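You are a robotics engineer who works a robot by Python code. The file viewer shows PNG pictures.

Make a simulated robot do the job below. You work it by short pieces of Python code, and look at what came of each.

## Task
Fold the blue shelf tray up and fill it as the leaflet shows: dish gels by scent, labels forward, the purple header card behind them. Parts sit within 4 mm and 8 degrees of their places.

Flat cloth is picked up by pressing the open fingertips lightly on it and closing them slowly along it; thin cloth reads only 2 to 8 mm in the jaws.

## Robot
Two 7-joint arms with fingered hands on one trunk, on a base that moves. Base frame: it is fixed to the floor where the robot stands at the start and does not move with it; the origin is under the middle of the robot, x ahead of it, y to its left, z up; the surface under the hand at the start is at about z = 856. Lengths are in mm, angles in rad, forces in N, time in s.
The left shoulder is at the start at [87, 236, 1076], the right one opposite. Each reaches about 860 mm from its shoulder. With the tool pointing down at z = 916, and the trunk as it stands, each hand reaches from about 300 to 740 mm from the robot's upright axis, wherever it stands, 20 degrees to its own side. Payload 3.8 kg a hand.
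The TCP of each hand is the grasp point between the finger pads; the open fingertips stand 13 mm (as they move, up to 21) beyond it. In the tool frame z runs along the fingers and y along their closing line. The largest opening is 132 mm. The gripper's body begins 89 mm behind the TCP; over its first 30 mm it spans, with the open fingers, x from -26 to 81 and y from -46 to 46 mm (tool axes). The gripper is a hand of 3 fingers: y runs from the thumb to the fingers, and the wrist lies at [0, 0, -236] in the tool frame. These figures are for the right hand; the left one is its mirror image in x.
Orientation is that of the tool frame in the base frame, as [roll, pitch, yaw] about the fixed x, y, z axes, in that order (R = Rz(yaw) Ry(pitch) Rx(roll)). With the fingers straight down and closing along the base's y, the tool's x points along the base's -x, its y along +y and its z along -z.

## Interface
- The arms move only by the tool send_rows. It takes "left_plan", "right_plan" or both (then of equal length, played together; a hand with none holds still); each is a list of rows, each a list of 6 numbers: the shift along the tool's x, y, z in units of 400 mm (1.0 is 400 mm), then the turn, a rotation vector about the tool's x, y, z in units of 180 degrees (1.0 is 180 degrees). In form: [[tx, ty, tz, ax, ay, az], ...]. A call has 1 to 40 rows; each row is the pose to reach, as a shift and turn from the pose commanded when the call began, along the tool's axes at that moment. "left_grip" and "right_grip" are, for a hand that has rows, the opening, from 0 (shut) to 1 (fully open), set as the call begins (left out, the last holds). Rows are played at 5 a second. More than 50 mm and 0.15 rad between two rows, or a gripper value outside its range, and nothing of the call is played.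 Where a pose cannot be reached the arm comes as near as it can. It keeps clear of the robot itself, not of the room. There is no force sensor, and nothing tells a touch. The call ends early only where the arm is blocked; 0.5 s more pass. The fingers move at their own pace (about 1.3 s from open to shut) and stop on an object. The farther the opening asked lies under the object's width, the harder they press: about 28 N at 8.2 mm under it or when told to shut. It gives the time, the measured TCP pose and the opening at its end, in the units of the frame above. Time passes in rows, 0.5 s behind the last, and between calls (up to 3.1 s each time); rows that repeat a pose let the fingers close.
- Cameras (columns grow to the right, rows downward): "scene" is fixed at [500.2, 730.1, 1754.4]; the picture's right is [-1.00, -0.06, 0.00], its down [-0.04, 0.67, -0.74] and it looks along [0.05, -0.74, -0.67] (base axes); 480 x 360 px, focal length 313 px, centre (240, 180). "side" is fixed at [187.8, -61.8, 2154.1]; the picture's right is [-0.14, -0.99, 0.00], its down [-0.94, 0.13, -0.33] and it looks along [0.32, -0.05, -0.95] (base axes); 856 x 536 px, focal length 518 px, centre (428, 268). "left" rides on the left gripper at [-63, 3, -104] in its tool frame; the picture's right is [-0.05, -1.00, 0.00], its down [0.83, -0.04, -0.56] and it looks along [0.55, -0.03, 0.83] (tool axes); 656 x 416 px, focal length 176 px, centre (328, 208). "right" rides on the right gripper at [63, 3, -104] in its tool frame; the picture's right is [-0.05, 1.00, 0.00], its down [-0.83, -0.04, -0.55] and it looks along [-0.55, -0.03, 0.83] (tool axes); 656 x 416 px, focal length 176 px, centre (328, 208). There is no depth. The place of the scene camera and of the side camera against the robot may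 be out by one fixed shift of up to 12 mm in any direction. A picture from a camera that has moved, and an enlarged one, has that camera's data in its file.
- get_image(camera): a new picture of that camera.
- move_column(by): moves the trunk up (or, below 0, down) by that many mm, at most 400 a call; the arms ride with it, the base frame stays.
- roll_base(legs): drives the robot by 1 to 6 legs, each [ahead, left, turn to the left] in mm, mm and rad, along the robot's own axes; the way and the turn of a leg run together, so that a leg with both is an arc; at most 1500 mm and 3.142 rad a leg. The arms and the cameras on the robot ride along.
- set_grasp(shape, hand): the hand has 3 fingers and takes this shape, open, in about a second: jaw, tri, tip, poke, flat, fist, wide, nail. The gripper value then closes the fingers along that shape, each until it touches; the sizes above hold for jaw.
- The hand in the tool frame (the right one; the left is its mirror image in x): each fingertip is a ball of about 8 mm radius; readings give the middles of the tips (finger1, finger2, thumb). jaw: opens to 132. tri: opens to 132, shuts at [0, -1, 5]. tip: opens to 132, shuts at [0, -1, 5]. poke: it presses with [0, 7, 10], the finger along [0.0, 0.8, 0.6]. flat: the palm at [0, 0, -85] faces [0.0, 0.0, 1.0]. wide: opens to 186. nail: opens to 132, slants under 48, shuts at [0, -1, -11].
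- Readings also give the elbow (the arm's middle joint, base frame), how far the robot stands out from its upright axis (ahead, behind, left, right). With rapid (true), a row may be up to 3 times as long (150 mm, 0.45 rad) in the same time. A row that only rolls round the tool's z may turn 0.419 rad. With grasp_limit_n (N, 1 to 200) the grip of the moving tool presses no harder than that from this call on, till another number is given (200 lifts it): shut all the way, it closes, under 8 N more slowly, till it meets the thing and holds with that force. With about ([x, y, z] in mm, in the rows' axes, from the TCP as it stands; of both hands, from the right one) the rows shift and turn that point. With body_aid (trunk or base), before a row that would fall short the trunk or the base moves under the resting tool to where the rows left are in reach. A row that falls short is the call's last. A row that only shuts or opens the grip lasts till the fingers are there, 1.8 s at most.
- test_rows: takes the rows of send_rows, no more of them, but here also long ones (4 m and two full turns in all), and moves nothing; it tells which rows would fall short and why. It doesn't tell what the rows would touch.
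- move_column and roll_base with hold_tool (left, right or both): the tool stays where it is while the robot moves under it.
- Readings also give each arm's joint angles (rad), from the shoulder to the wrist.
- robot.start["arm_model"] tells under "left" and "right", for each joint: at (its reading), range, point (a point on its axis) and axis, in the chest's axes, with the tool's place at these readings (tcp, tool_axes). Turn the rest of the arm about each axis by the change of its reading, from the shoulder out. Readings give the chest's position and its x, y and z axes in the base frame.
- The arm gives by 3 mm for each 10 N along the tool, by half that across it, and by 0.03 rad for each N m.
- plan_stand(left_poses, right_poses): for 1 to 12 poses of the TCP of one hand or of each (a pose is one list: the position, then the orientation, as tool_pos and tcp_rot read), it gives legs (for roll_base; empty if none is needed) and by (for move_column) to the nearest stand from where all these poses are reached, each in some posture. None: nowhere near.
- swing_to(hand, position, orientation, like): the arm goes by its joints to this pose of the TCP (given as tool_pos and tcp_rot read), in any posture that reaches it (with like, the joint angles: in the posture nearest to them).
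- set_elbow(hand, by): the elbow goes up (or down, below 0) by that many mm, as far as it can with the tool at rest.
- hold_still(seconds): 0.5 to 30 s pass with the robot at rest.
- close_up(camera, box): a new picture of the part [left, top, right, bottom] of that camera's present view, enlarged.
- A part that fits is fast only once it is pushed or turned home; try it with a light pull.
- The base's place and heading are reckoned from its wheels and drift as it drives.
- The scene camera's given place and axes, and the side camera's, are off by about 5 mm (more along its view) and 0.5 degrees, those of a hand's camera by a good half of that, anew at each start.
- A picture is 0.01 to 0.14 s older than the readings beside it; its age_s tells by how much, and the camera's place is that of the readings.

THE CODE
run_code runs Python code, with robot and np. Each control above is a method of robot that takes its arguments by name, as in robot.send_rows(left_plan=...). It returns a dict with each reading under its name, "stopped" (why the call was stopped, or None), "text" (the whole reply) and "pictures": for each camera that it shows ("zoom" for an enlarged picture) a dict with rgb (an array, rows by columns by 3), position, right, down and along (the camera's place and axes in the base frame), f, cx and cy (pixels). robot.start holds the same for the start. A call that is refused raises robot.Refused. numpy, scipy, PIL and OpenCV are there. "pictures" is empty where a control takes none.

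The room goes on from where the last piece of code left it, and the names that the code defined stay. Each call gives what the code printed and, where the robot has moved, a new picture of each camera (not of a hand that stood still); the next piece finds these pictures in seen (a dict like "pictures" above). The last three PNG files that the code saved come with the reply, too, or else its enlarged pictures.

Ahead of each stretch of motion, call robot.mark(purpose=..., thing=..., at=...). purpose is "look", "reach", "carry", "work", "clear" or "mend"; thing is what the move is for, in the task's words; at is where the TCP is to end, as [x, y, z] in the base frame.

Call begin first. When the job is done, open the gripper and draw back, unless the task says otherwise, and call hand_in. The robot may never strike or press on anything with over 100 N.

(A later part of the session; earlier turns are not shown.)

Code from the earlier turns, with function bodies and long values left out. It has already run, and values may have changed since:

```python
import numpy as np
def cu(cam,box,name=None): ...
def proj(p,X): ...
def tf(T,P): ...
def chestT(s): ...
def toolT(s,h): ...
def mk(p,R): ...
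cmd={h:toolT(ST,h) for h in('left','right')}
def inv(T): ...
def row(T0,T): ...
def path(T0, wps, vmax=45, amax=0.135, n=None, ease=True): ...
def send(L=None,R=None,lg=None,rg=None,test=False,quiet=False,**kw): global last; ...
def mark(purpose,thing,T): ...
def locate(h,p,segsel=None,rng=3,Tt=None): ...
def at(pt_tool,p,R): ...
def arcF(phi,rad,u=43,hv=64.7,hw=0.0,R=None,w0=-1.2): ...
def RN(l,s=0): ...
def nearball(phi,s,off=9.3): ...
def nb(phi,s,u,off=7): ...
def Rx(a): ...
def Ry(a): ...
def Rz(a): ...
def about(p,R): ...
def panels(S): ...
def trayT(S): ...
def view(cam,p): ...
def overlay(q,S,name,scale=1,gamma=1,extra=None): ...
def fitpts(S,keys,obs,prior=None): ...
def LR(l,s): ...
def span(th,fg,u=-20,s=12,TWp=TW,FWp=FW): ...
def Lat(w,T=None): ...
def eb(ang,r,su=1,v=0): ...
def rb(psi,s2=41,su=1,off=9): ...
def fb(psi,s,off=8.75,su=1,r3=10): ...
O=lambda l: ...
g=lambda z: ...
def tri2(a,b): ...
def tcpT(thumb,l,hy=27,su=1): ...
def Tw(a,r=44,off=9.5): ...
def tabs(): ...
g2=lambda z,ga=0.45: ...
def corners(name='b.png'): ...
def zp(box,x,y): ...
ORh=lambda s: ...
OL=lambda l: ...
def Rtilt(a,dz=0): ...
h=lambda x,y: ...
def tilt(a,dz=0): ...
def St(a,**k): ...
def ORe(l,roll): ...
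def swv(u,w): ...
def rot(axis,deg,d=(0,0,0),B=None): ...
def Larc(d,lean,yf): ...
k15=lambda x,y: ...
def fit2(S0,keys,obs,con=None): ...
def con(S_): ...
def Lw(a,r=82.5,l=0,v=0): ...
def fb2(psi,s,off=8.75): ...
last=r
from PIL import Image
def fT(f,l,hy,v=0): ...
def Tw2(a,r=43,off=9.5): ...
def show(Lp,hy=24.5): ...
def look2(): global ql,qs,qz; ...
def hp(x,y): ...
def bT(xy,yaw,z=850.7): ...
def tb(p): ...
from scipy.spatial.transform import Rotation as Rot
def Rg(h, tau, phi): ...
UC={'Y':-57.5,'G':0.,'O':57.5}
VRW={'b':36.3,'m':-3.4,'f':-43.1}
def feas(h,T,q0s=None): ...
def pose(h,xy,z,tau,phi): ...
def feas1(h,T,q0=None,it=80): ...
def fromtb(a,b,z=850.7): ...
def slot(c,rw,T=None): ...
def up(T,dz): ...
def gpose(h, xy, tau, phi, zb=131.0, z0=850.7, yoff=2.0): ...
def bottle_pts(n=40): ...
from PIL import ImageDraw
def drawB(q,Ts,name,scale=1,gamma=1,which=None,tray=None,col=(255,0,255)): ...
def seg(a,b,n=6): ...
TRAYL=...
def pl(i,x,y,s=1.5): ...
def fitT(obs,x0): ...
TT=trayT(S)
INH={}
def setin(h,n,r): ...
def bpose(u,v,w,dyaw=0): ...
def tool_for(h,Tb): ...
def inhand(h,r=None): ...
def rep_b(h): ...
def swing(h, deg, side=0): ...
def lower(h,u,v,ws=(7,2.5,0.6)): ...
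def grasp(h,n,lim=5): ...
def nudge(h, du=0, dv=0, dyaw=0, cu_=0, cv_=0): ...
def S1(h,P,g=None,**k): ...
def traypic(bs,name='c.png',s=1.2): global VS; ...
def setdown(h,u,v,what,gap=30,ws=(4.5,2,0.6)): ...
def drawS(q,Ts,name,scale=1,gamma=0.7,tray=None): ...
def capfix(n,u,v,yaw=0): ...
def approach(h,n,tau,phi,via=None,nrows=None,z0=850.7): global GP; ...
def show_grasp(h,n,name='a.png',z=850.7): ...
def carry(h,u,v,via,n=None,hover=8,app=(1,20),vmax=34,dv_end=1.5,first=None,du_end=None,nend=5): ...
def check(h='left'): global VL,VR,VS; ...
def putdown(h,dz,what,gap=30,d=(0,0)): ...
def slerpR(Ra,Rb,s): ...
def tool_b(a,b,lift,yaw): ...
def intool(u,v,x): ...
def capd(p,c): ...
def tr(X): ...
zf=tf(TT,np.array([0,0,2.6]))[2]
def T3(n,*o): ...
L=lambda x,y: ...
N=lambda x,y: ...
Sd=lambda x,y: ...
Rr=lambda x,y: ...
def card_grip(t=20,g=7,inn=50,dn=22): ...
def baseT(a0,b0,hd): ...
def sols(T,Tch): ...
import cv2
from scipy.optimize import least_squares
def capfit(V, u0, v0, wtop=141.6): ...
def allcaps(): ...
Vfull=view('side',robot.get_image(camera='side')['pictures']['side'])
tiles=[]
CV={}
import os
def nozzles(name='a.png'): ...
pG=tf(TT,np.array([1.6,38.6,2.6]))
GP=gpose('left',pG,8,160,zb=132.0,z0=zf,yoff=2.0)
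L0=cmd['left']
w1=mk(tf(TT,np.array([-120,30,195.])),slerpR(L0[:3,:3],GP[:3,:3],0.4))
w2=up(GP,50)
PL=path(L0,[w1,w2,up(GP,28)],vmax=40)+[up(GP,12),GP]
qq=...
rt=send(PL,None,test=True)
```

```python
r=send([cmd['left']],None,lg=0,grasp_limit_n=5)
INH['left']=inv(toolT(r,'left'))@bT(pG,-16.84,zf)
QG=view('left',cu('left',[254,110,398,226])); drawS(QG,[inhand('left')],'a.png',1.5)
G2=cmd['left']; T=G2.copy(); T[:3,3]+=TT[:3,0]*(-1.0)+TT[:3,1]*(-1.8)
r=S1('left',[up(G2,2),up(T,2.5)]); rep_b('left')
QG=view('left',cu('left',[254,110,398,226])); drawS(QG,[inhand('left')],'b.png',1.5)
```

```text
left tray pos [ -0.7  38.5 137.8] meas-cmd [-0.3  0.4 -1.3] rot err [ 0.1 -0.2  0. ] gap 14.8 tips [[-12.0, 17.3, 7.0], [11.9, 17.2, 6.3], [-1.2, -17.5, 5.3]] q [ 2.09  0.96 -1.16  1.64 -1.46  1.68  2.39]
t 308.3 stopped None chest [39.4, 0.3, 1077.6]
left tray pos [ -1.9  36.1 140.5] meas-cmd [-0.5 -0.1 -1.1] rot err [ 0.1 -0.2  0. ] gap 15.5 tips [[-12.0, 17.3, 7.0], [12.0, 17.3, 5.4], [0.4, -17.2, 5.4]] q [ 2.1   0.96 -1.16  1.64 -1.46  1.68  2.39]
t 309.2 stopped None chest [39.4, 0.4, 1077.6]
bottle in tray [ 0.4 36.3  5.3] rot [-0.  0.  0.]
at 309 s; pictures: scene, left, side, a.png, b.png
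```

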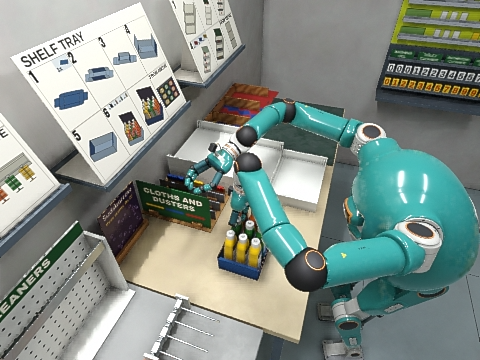

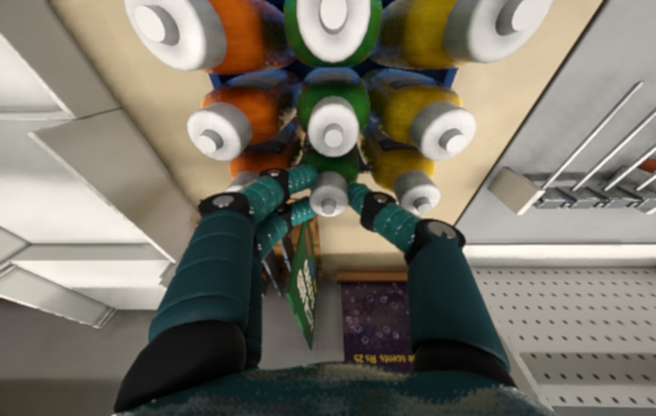

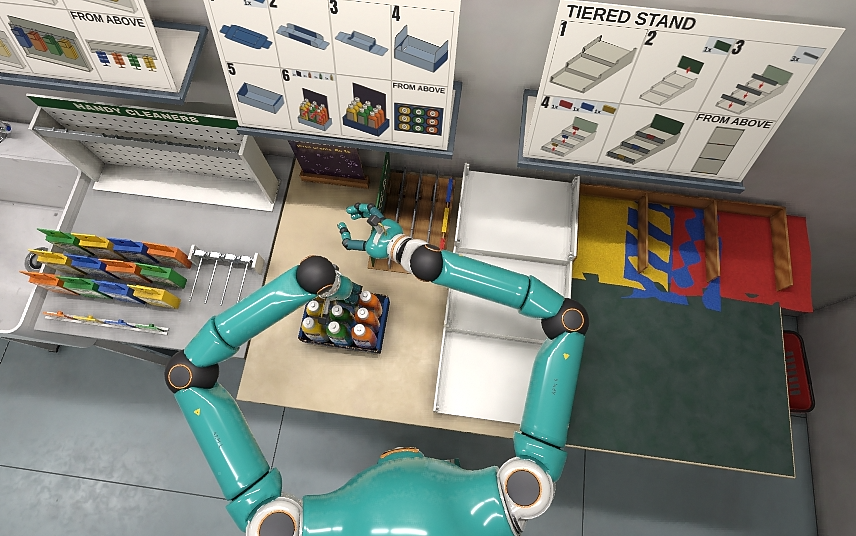

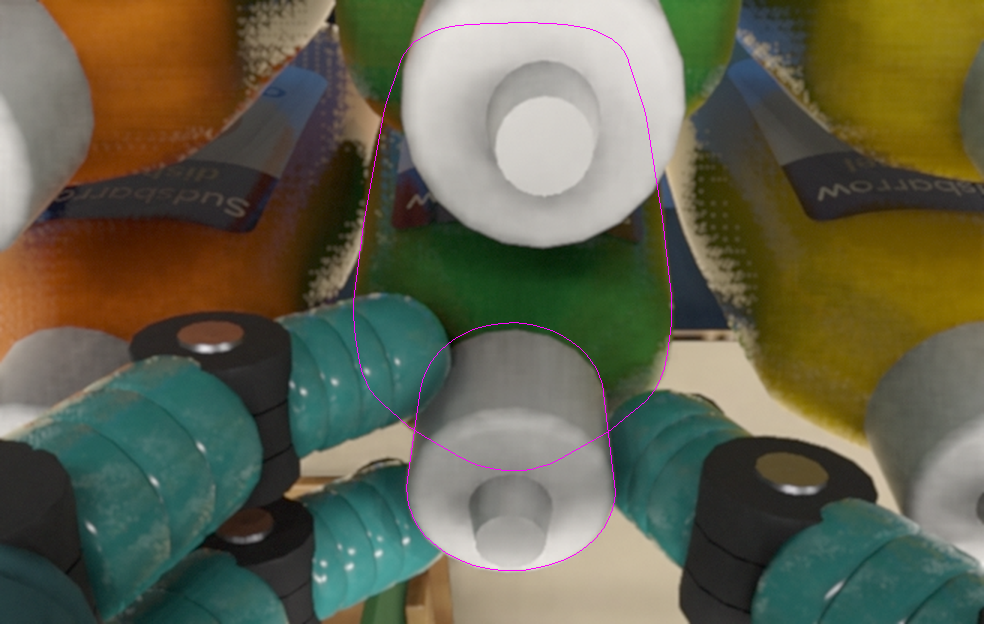

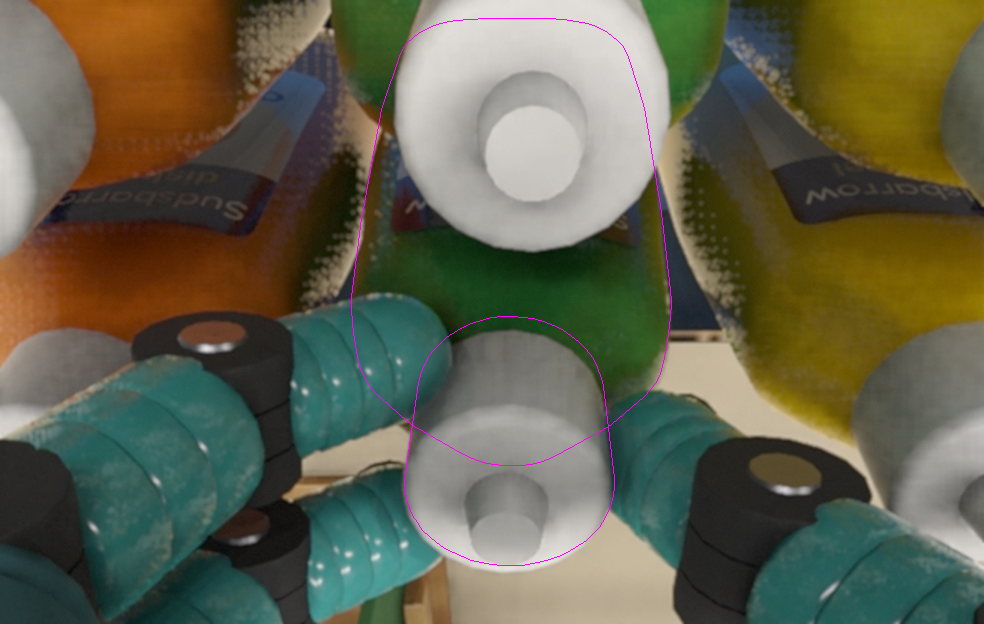

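```python
T=up(cmd['left'],-2.9)
r=S1('left',[T]); rep_b('left')
LG=mk(tf(TT,np.array([-240,58,165.])),Rg('left',42,74))
a1=up(T,40); a2=up(T,54); a2[:3,3]-=TT[:3,0]*22
w1=mk(tf(TT,np.array([-130,48,192.])),slerpR(T[:3,:3],LG[:3,:3],0.5))
PL=[T,up(T,3),up(T,18)]+path(up(T,18),[a1,a2,w1,LG],vmax=40)
print([tf(inv(TT),P[:3,3]).round(0).astype(int).tolist() for P in PL])
mark('clear','lime dish gel',LG)
r=S1('left',PL,29/186)
nozzles()
```

```text
left tray pos [ -0.5  35.9 137.7] meas-cmd [ 1.  -0.4 -1. ] rot err [ 0.2 -0.2  0. ] gap 15.0 tips [[-12.0, 17.3, 7.0], [12.0, 17.3, 5.4], [0.4, -17.2, 5.4]] q [ 2.09  0.96 -1.16  1.64 -1.46  1.68  2.39]
t 309.7 stopped None chest [39.5, 0.3, 1077.6]
bottle in tray [ 1.9 36.2  2.5] rot [ 0.1 -0.   0. ]
[[-1, 36, 139], [-1, 36, 142], [-1, 36, 157], [-1, 36, 179], [-32, 37, 193], [-54, 38, 193], [-72, 40, 193], [-88, 43, 192], [-104, 45, 192], [-120, 47, 192], [-138, 49, 192], [-157, 51, 190], [-175, 52, 186], [-194, 54, 181], [-213, 56, 175], [-231, 57, 168], [-240, 58, 165]]
left tray pos [-224.3   56.   170.2] meas-cmd [15.7 -2.   5.2] rot err [-1.6  1.7  5.5] gap 29.2 tips [[-11.7, 23.5, 5.1], [12.3, 22.5, 5.2], [0.0, -23.4, 3.7]] q [ 2.03  0.92 -0.97  0.25 -1.19  2.03 -0.16]
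t 314.3 stopped None chest [39.1, 0.2, 1077.6]
at 314 s; pictures: scene, left, side, a.png
```

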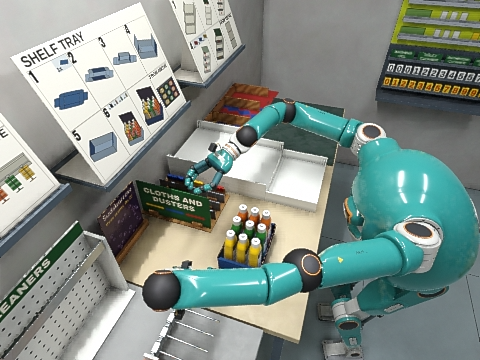

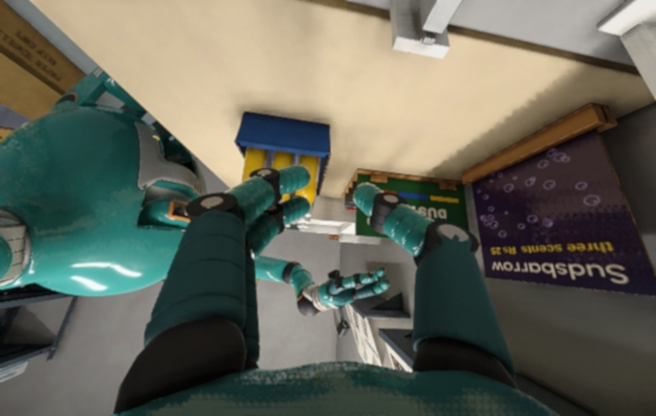

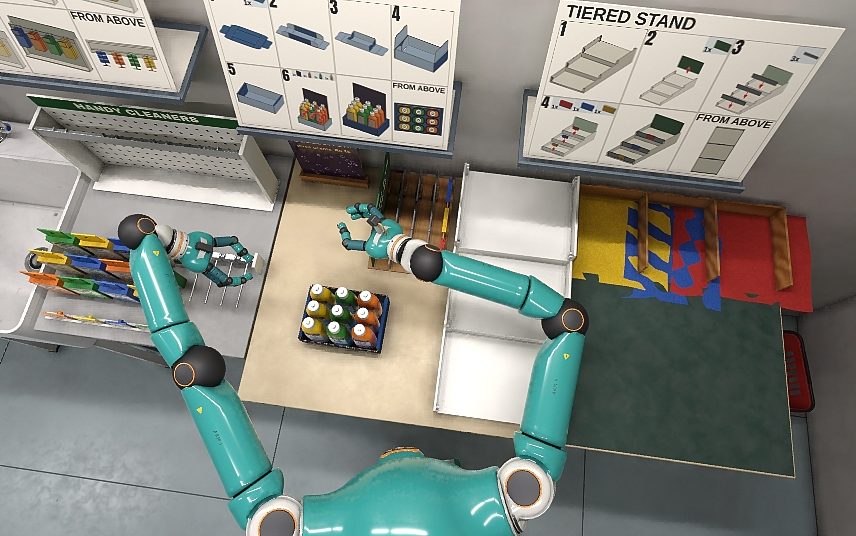

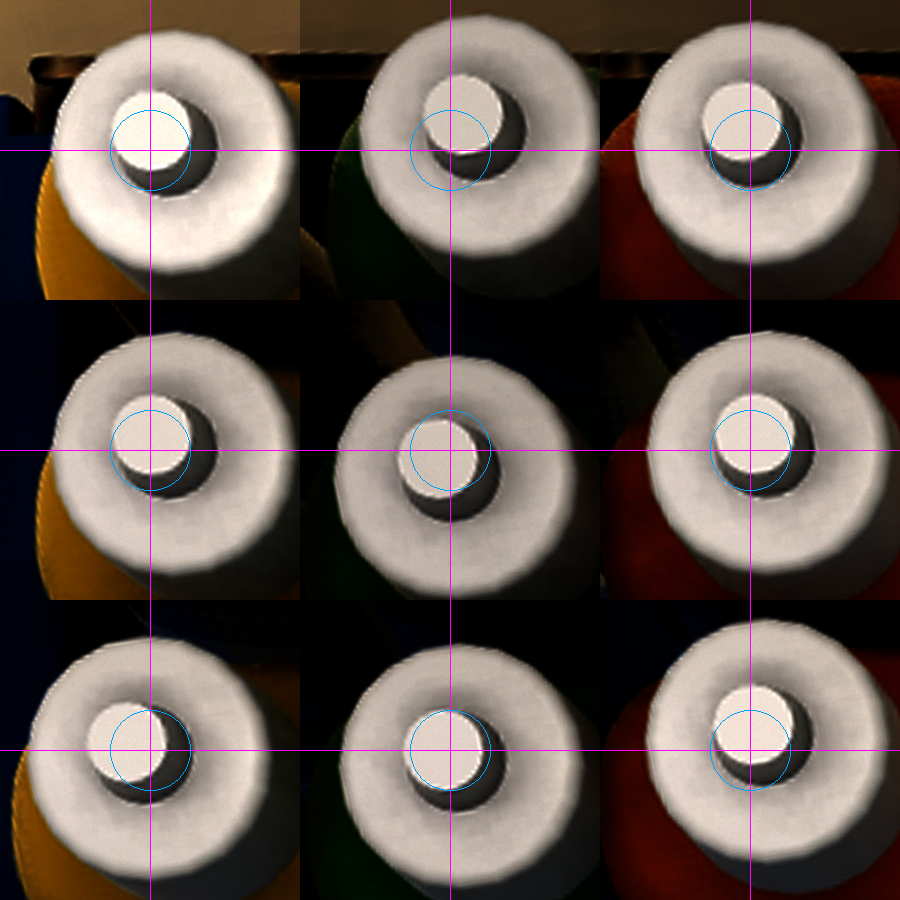

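```python
print(last['text'])
rt=robot.test_rows(left_plan=[[0,0,0,0,0,0]]); print(rt['text'])
Tm=toolT(last,'left')
tips=np.array(last['left_fingertips']); print([tf(Tm,p).round(0) for p in tips]); print([tf(cmd['left'],p).round(0) for p in tips])
```

```text
time_s: 314.3
left_tool_pos: [627.5, 298.2, 1020.9]
left_tcp_rot: [3.108, -0.701, -1.732]
left_finger_gap: 29.2
left_shape: wide
left_fingertips: [[-11.7, 23.5, 5.1], [12.3, 22.5, 5.2], [0.0, -23.4, 3.7]]
left_joint angles: [2.033, 0.92, -0.97, 0.248, -1.192, 2.032, -0.159]
left_elbow: [384.1, 353.4, 1139.8]
left hand out of reach, approached as far as the arm can: row 16 (row 16: joint 6 at its end (1 is at the shoulder); short by 6.0 mm and 0.035 rad)
right_tool_pos: [680.8, 47.2, 1087.5]
right_tcp_rot: [3.056, -1.198, 0.882]
right_finger_gap: 21.1
right_shape: wide
right_fingertips: [[11.9, 17.8, 5.3], [-12.0, 17.9, 5.0], [0.0, -18.3, 4.3]]
right_joint angles: [1.984, 0.958, -1.162, 1.655, 1.093, -0.63, 2.185]
right_elbow: [382.3, -365.0, 1125.7]
left joints allow a turn about the tool's z of: [2.793, -3.142]
trunk travel left (down, up): [-379.0, 102.0]
robot x, y, heading: [-1.0, 2.0, -0.0]
stands out: [714.0, 280.0, 501.0, 433.0]
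chest position: [39.1, 0.2, 1077.6]
chest axes: [[0.8958, 0.0, -0.4445], [0.0, 1.0, 0.0], [0.4445, 0.0, 0.8958]]
every row is in reach
left fingertips at the last pose, as now bent (base frame): [[606.0, 308.0, 1008.0], [603.0, 290.0, 1024.0], [651.0, 291.0, 1016.0]]
[array([ 605.,  308., 1010.]), array([ 603.,  290., 1025.]), array([ 650.,  292., 1017.])]
[array([ 613.,  324., 1004.]), array([ 609.,  307., 1020.]), array([ 656.,  304., 1013.])]
at 314 s; pictures: scene, side
```

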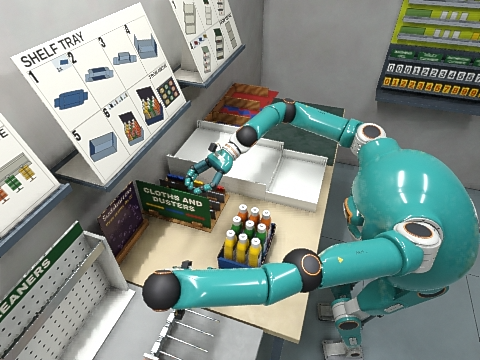

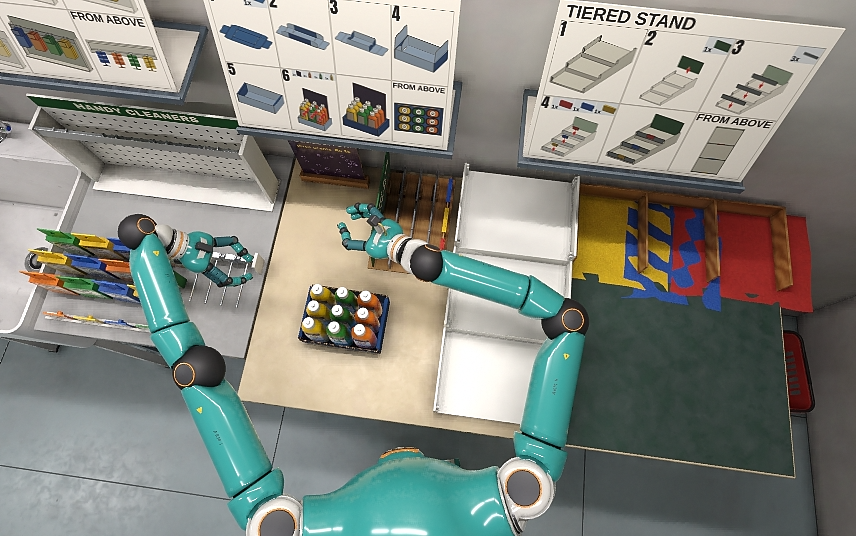

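```python
import re,json
def tips_test(h,rowv):
    t=robot.test_rows(**{h+'_plan':[rowv]})['text']
    return ('every row' in t), np.array(json.loads(re.search(h+r' fingertips at the last pose[^\[]*(\[\[.*\]\])',t).group(1)))
def resync(h,targets):
    Tm=toolT(last,h); tips=np.array(last[h+'_fingertips']); obs=[]
    for T in targets:
        rw=row(Tm,T); ok,P=tips_test(h,rw)
        if ok: obs.append((inv(Tm)@T,P))
    def res(x):
        C=Tm@mk(x[:3],Rot.from_rotvec(x[3:]/300).as_matrix())
        return np.concatenate([(np.array([tf(C@D,p) for p in tips])-P).ravel() for D,P in obs])
    f=least_squares(res,np.zeros(6)); print(len(obs),'offset',f.x[:3].round(2),np.degrees(f.x[3:]/300).round(2),'rms',np.std(f.fun).round(2))
    return Tm@mk(f.x[:3],Rot.from_rotvec(f.x[3:]/300).as_matrix())
Tm=toolT(last,'left')
cmd['left']=resync('left',[Tm,up(GP,60),up(GP,120),mk(GP[:3,3]+np.array([-120,60,100.]),GP[:3,:3]),mk(Tm[:3,3]+np.array([-200,0,60.]),Tm[:3,:3])])
```

```text
5 offset [-1.13 -0.92  1.24] [-0.17 -0.14  0.  ] rms 0.43
at 314 s; pictures: scene, side
```

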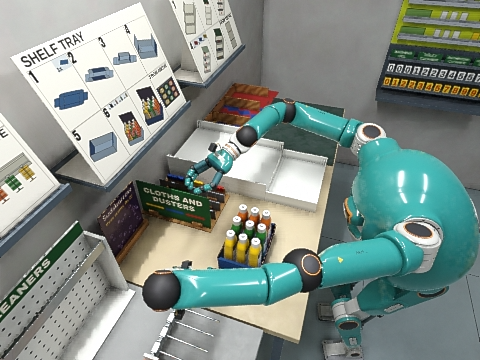

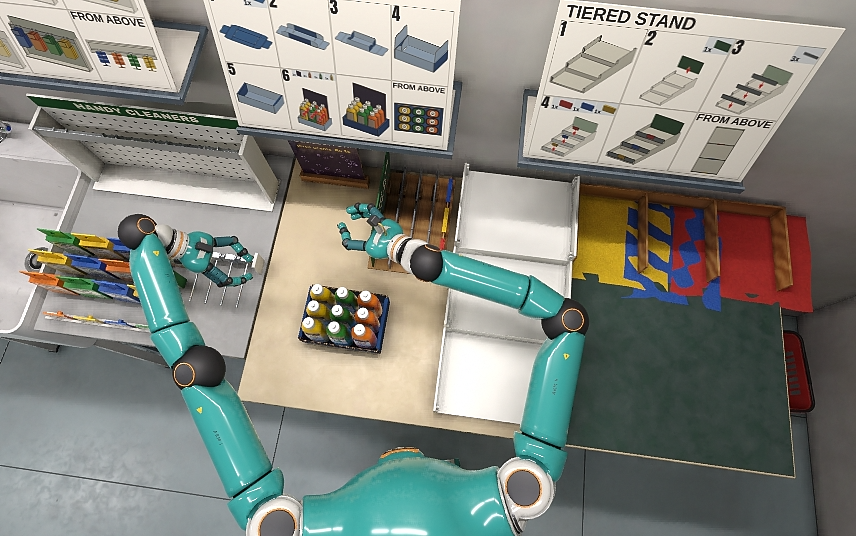

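```python
pG=tf(TT,np.array([1.3,39.0,2.6]))
GP=gpose('left',pG,0,161,zb=132.0,z0=zf,yoff=2.0)
L0=cmd['left']
w1=mk(tf(TT,np.array([-130,40,197.])),slerpR(L0[:3,:3],GP[:3,:3],0.4))
w2=up(GP,50); w2[:3,3]-=TT[:3,0]*12
PL=path(L0,[w1,w2,up(GP,28)],vmax=40)+[up(GP,12),GP]
print([tf(inv(TT),P[:3,3]).round(0).astype(int).tolist() for P in PL])
rt=send(PL,None,test=True)
if 'every row is in reach' in rt['text']:
    mark('mend','lime dish gel',GP)
    r=send(PL,None)
    QG0=view('left',cu('left',[254,110,398,226])); drawB(QG0,[bT(pG,-16.84,zf)],'a.png',1.5,which=(7,8,9,10))
    print(tf(inv(toolT(r,'left')),pG+np.array([0,0,133.])).round(1))
```

```text
[[-213, 54, 173], [-193, 50, 181], [-174, 46, 189], [-155, 43, 194], [-137, 41, 197], [-119, 39, 197], [-103, 39, 197], [-88, 38, 196], [-72, 38, 196], [-57, 39, 195], [-42, 39, 193], [-26, 39, 191], [-9, 39, 185], [-1, 39, 167], [-1, 39, 151], [-1, 39, 139]]
every row is in reach
left fingertips at the last pose, as now bent (base frame): [[528.0, 71.0, 985.0], [551.0, 64.0, 985.0], [554.0, 112.0, 986.0]]
left tray pos [  0.7  39.7 140.4] meas-cmd [1.4 0.6 1.3] rot err [-0.1  0.1 -0. ] gap 29.2 tips [[-11.7, 23.5, 5.1], [12.3, 22.5, 5.2], [0.0, -23.4, 3.7]] q [ 2.19  0.89 -1.3   1.46 -1.32  1.72  2.31]
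t 317.9 stopped None chest [39.9, -0.3, 1076.8]
[-0.6  0.6  4.8]
at 318 s; pictures: scene, left, side, a.png
```

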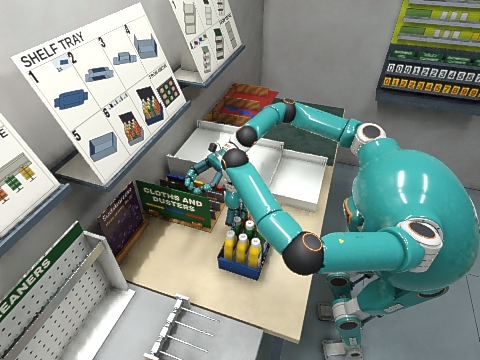

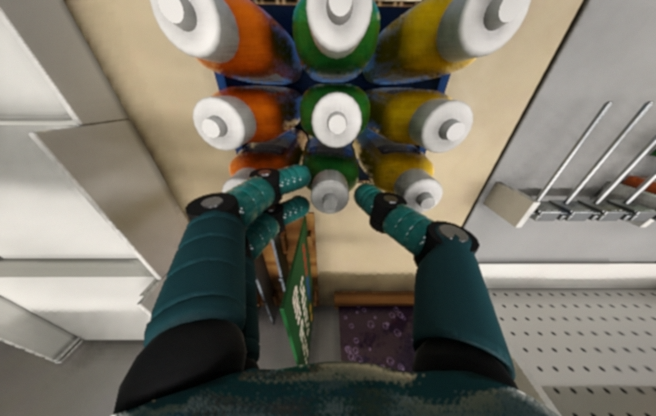

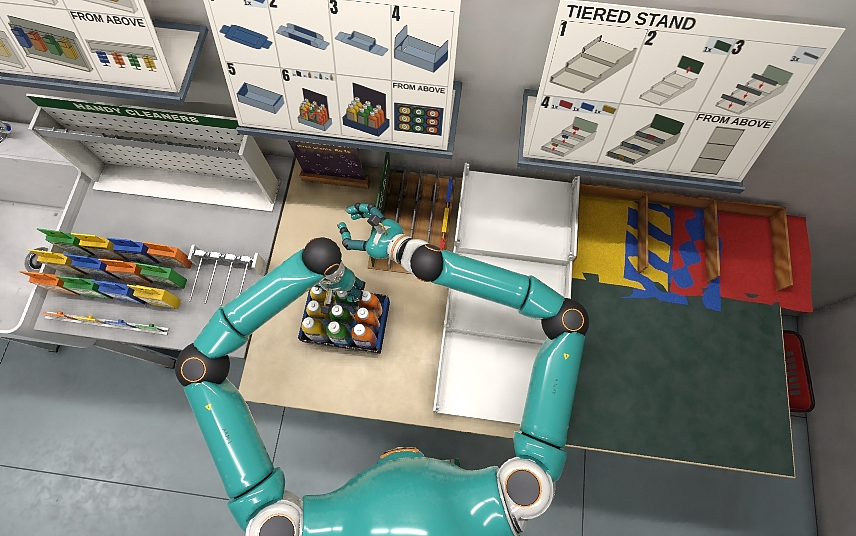

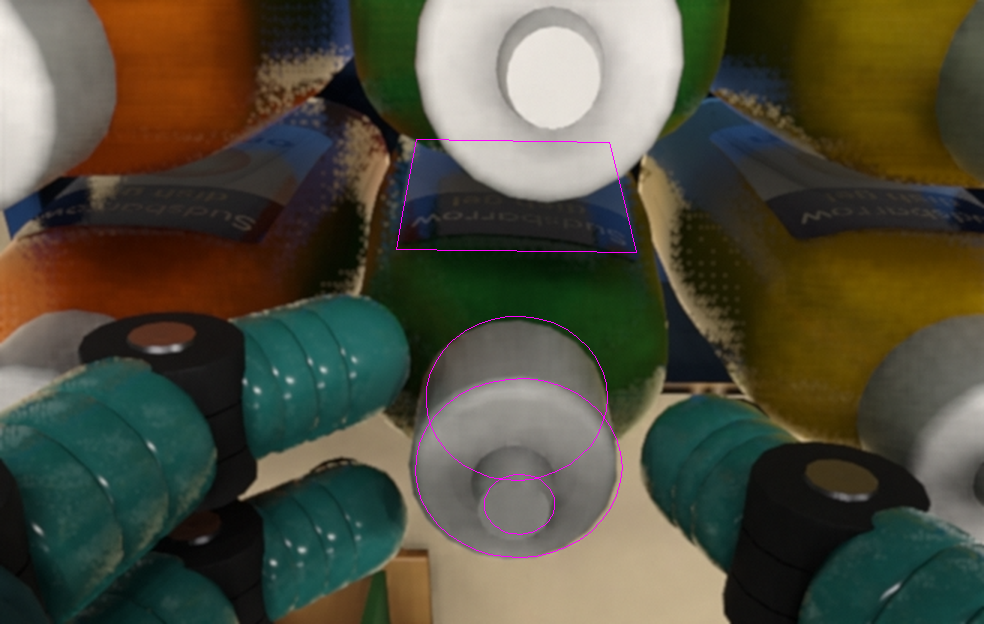

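```python
G2=up(cmd['left'],-1.0); G2[:3,3]+=TT[:3,0]*(-0.7)+TT[:3,1]*(-0.4)
r=send([G2]*5,None,lg=0,grasp_limit_n=5)
pG=tf(TT,np.array([1.7,39.0,2.6]))
INH['left']=inv(toolT(r,'left'))@bT(pG,-16.84,zf)
QG1=view('left',cu('left',[254,110,398,226])); drawB(QG1,[inhand('left')],'a.png',1.5,0.6,which=(7,8,9,10))
T=G2.copy(); T[:3,3]+=TT[:3,0]*(-1.3)+TT[:3,1]*(-2.6)
r=S1('left',[up(G2,4),up(T,5.5)]); rep_b('left')
QG2=view('left',cu('left',[254,110,398,226])); drawB(QG2,[inhand('left')],'b.png',1.5,0.6,which=(7,8,9,10))
def shift_of(A,B,box):
    a=cv2.cvtColor(np.asarray(A['rgb']).astype(np.uint8),cv2.COLOR_RGB2GRAY).astype('f4'); b=cv2.cvtColor(np.asarray(B['rgb']).astype(np.uint8),cv2.COLOR_RGB2GRAY).astype('f4')
    x0,y0,x1,y1=[int(v/1.5) for v in box]; m=cv2.matchTemplate(b[y0-12:y1+12,x0-12:x1+12],a[y0:y1,x0:x1],cv2.TM_CCOEFF_NORMED)
    m=cv2.resize(m,None,fx=5,fy=5,interpolation=cv2.INTER_CUBIC); k=np.unravel_index(m.argmax(),m.shape); return ((np.array(k[::-1])-2)/5-12)*1.5,m.max()
print('label',shift_of(QG1,QG2,[405,208,630,262]),'cap',shift_of(QG1,QG2,[455,430,580,570]))
```

```text
left tray pos [ -1.4  40.5 139.6] meas-cmd [-0.   1.8  1.5] rot err [-0.1  0.  -0. ] gap 16.3 tips [[-12.0, 17.4, 5.9], [11.8, 16.7, 6.2], [-0.2, -16.8, 4.4]] q [ 2.19  0.9  -1.3   1.46 -1.32  1.72  2.31]
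t 319.2 stopped None chest [39.9, -0.3, 1076.7]
left tray pos [ -2.4  36.5 144.4] meas-cmd [0.3 0.4 0.8] rot err [-0.1  0.  -0. ] gap 15.9 tips [[-12.0, 17.4, 5.9], [12.1, 16.3, 4.4], [-0.2, -16.8, 4.4]] q [ 2.2   0.91 -1.3   1.47 -1.31  1.73  2.31]
t 320.1 stopped None chest [40.0, -0.3, 1076.7]
bottle in tray [ 0.7 35.   7.4] rot [-0.  0.  0.]
label (array([18.6, 14.4]), np.float32(0.51309943)) cap (array([ 0.6, -2.4]), np.float32(0.99127746))
at 320 s; pictures: scene, left, side, a.png, b.png
```

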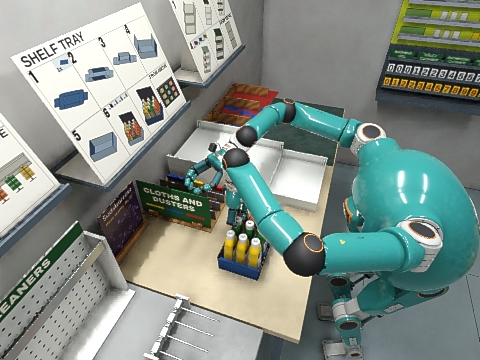

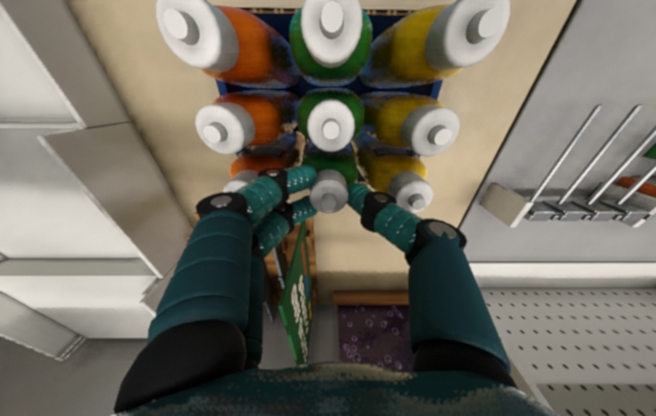

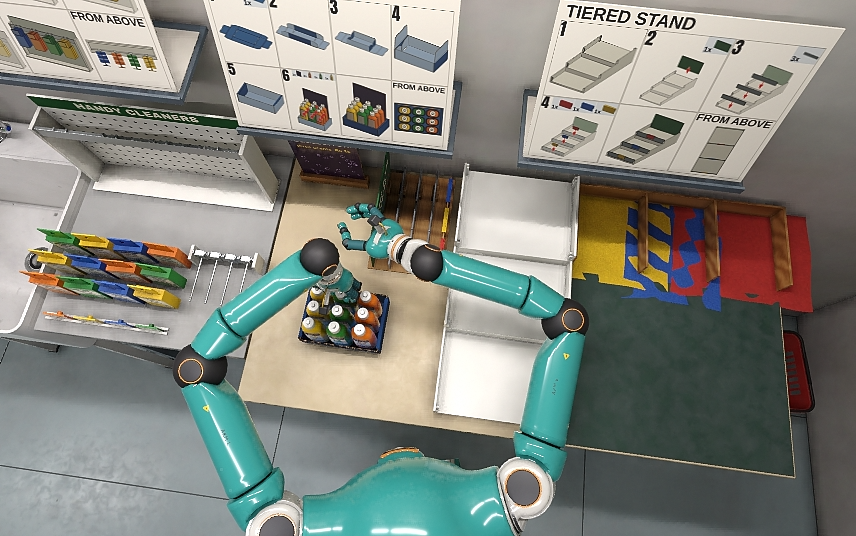

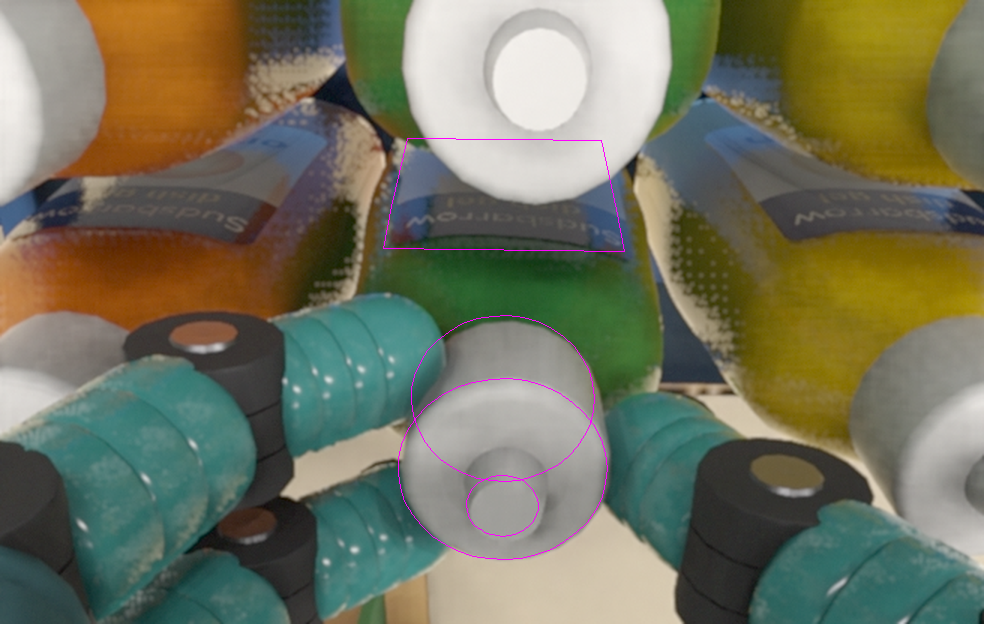

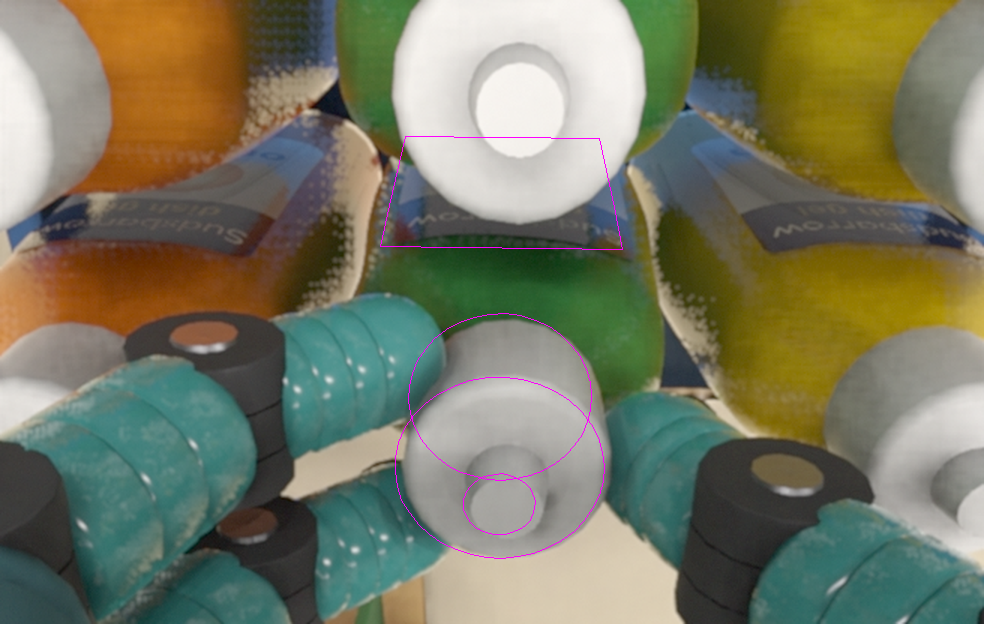

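```python
def crop(Q,box,s=5,g=0.55):
    im=np.asarray(Q['rgb'])[box[1]:box[3],box[0]:box[2]]; im=(255*(im/255.)**g).astype(np.uint8); return np.asarray(Image.fromarray(im).resize((im.shape[1]*s,im.shape[0]*s),Image.BICUBIC))
B=[225,100,455,185]
I=Image.fromarray(np.vstack([crop(QG1,B),crop(QG2,B)])); d=ImageDraw.Draw(I)
for x in range(0,1150,100): d.line([x,0,x,850],fill=(255,255,255),width=1)
for y in (225,290,650,715): d.line([0,y,1150,y],fill=(255,255,0),width=1)
I.save('a.png')
```

```text
at 320 s; pictures: a.png
```

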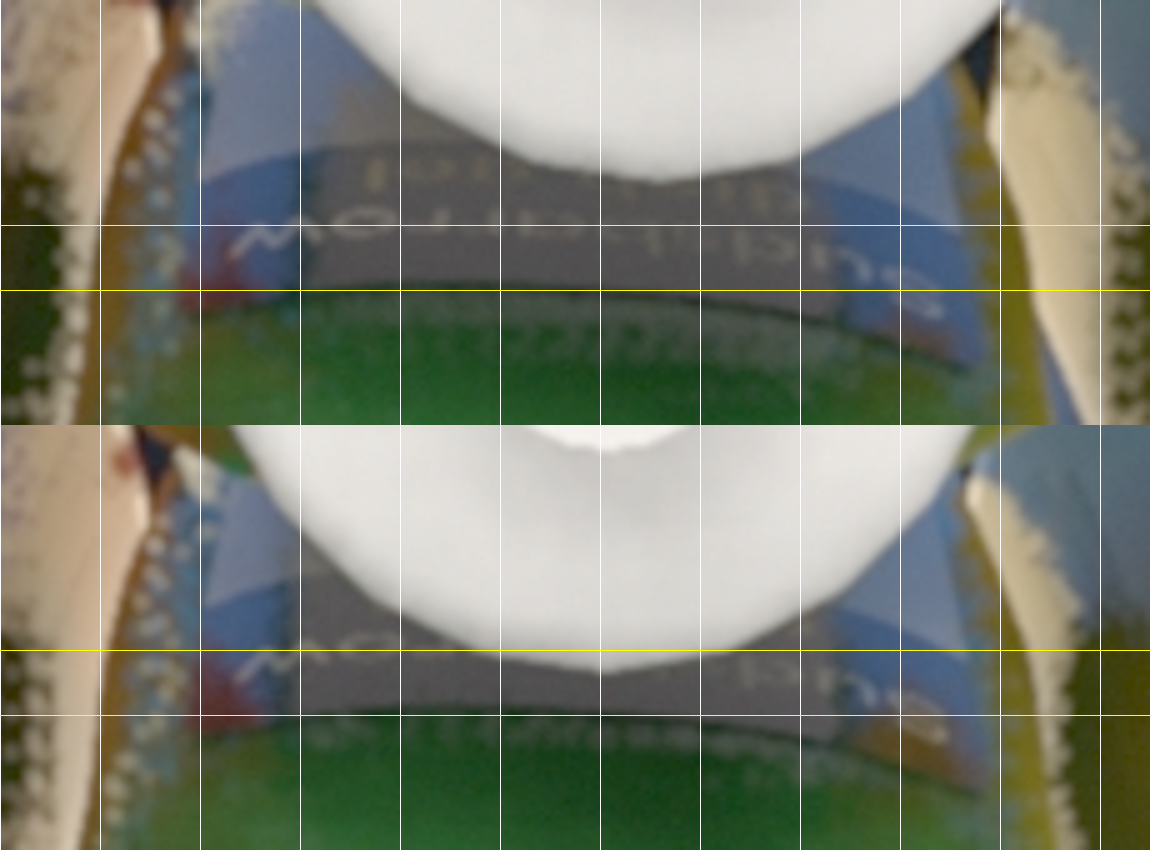

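```python
T=up(cmd['left'],-5.6)
r=S1('left',[up(T,2),T]); rep_b('left')
r=S1('left',[T,T],29/186)
QG3=view('left',cu('left',[190,90,470,266]))
side_off={'Yb':(0,2.0),'Ob':(-0.8,2.9),'Ym':(0.1,1.6),'Gm':(-1.3,-0.8),'Om':(0.5,1.7),'Gb':(0,0)}
drawB(QG3,[bpose(UC[k[0]]+o[0],VRW[k[1]]+o[1]-0.8,0) for k,o in side_off.items() if k!='Gb']+[bpose(0,36.3-0.8,0)],'a.png',2,which=(8,9))
```

```text
left tray pos [ -3.6  35.4 140. ] meas-cmd [-0.9 -0.6  2. ] rot err [ 0.  0. -0.] gap 16.3 tips [[-12.0, 17.4, 5.9], [12.1, 16.3, 4.4], [-0.2, -16.8, 4.4]] q [ 2.19  0.91 -1.3   1.48 -1.32  1.72  2.32]
t 320.8 stopped None chest [39.9, -0.2, 1076.8]
bottle in tray [-0.4 34.2  3. ] rot [ 0.1 -0.   0. ]
left tray pos [ -2.9  36.1 138.6] meas-cmd [-0.3  0.1  0.6] rot err [-0.1  0.  -0. ] gap 28.6 tips [[-11.4, 23.1, 5.8], [12.2, 21.1, 5.1], [-0.9, -24.3, 4.6]] q [ 2.19  0.91 -1.3   1.48 -1.32  1.72  2.32]
t 322.1 stopped None chest [39.9, -0.3, 1076.7]
at 322 s; pictures: scene, left, side, a.png
```

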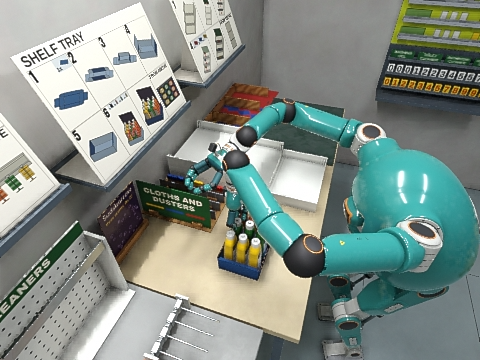

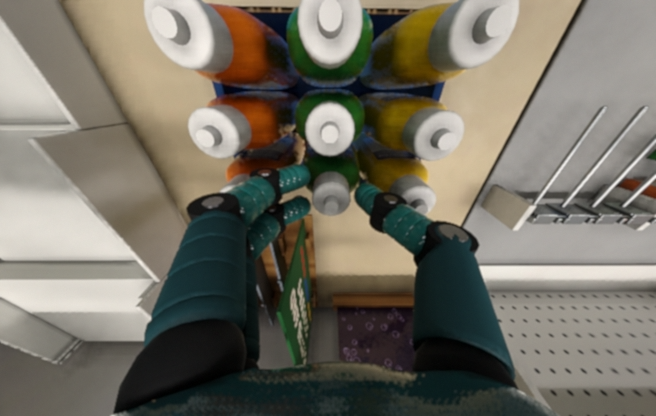

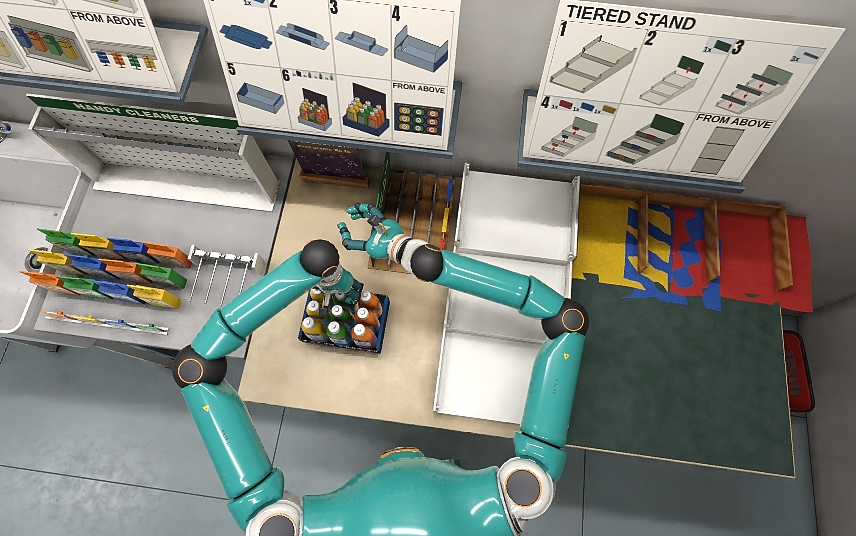

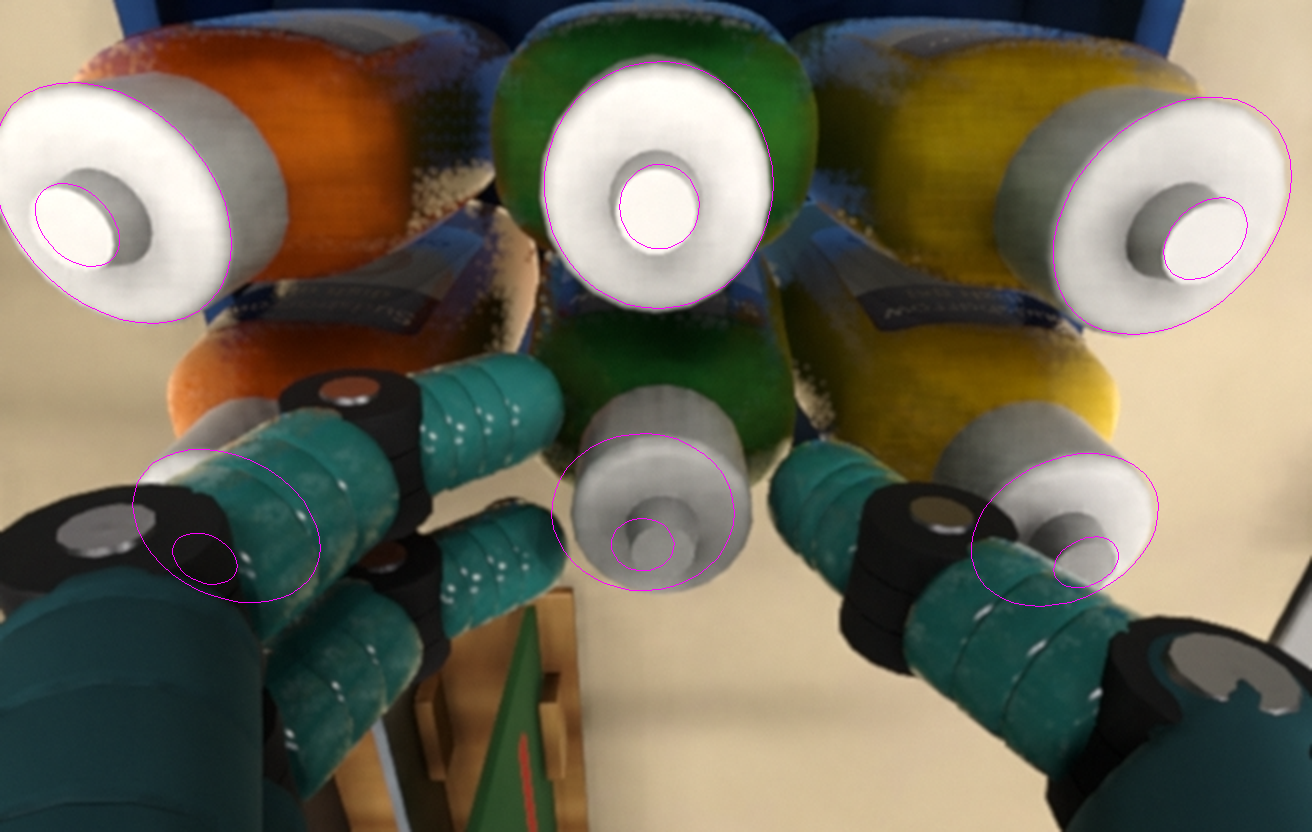

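```python
T=cmd['left']
LG=mk(tf(TT,np.array([-218,42,165.])),Rg('left',40,88))
a1=up(T,42); a2=up(T,55); a2[:3,3]-=TT[:3,0]*22
w1=mk(tf(TT,np.array([-125,40,193.])),slerpR(T[:3,:3],LG[:3,:3],0.5))
PL=[up(T,6),up(T,20)]+path(up(T,20),[a1,a2,w1,LG],vmax=40)
rt=send(PL,None,test=True)
if 'every row is in reach' in rt['text']:
    mark('clear','lime dish gel',LG)
    r=send(PL,None)
    nozzles()
```

```text
every row is in reach
left fingertips at the last pose, as now bent (base frame): [[589.0, 303.0, 1004.0], [590.0, 285.0, 1020.0], [636.0, 293.0, 1013.0]]
left tray pos [-218.7   42.2  164.9] meas-cmd [-0.7  0.2 -0.1] rot err [-0.   0.1  0.1] gap 28.6 tips [[-11.4, 23.1, 5.8], [12.2, 21.1, 5.1], [-0.9, -24.3, 4.6]] q [ 1.82  1.22 -0.9   0.91 -1.    1.76  0.24]
t 325.6 stopped None chest [39.8, -0.3, 1076.8]
at 326 s; pictures: scene, left, side, a.png
```

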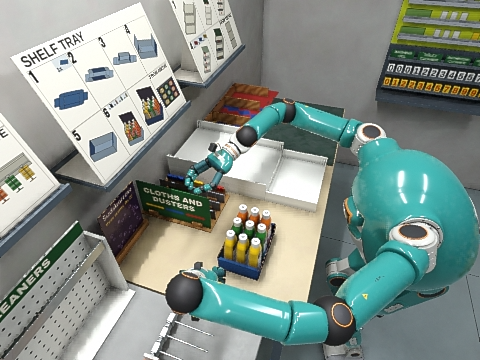

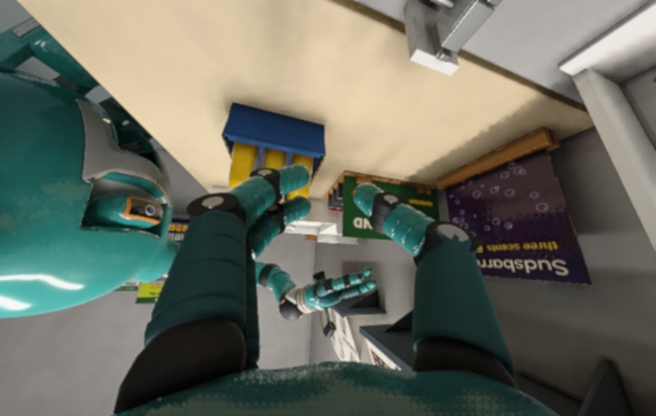

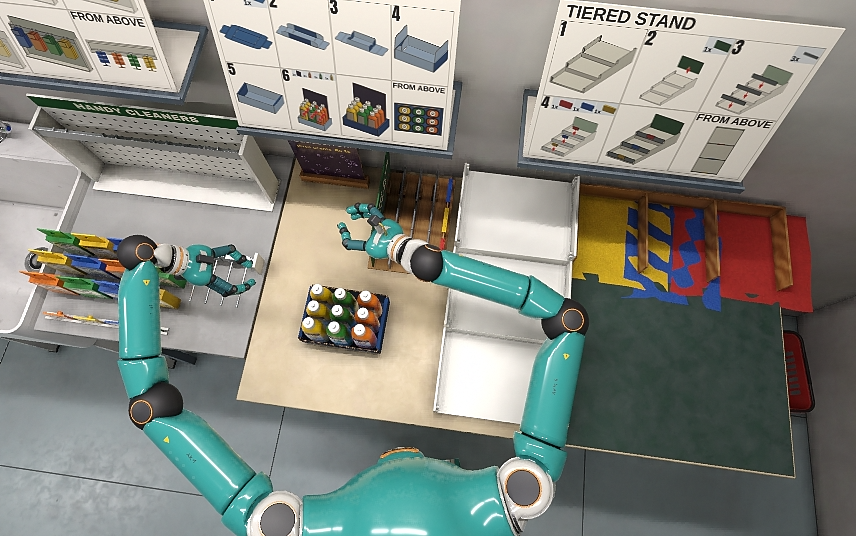

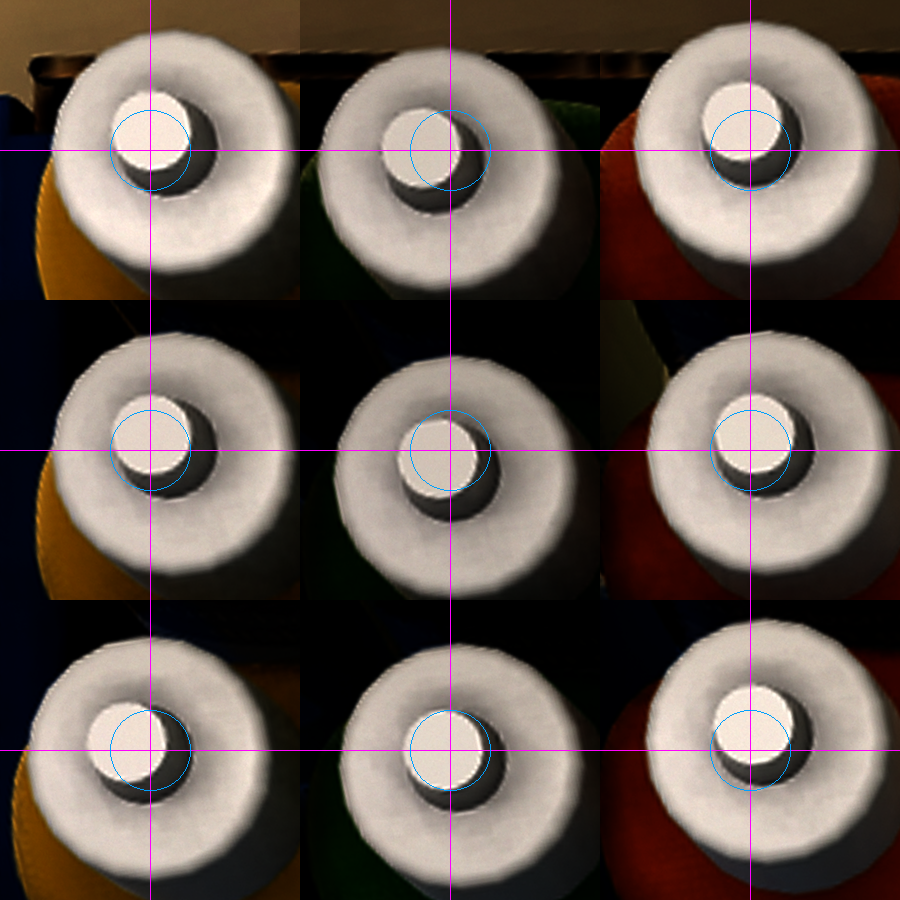

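```python
REF={h:view(h,robot.get_image(camera=h)['pictures'][h]) for h in('left','right')}
REFT={h:toolT(last,h) for h in('left','right')}; REFC=dict(cmd); REFlast=last
REFZ={'rc':view('right',cu('right',[340,60,500,210])),'rb':view('right',cu('right',[50,240,230,410])),'lt':view('left',cu('left',[210,90,350,200])),'lc':view('left',cu('left',[430,120,600,300]))}
REFS=view('side',cu('side',[120,190,460,360]))
```

```text
at 326 s; pictures: 1463_zoom.png, 1464_zoom.png, 1465_zoom.png
```

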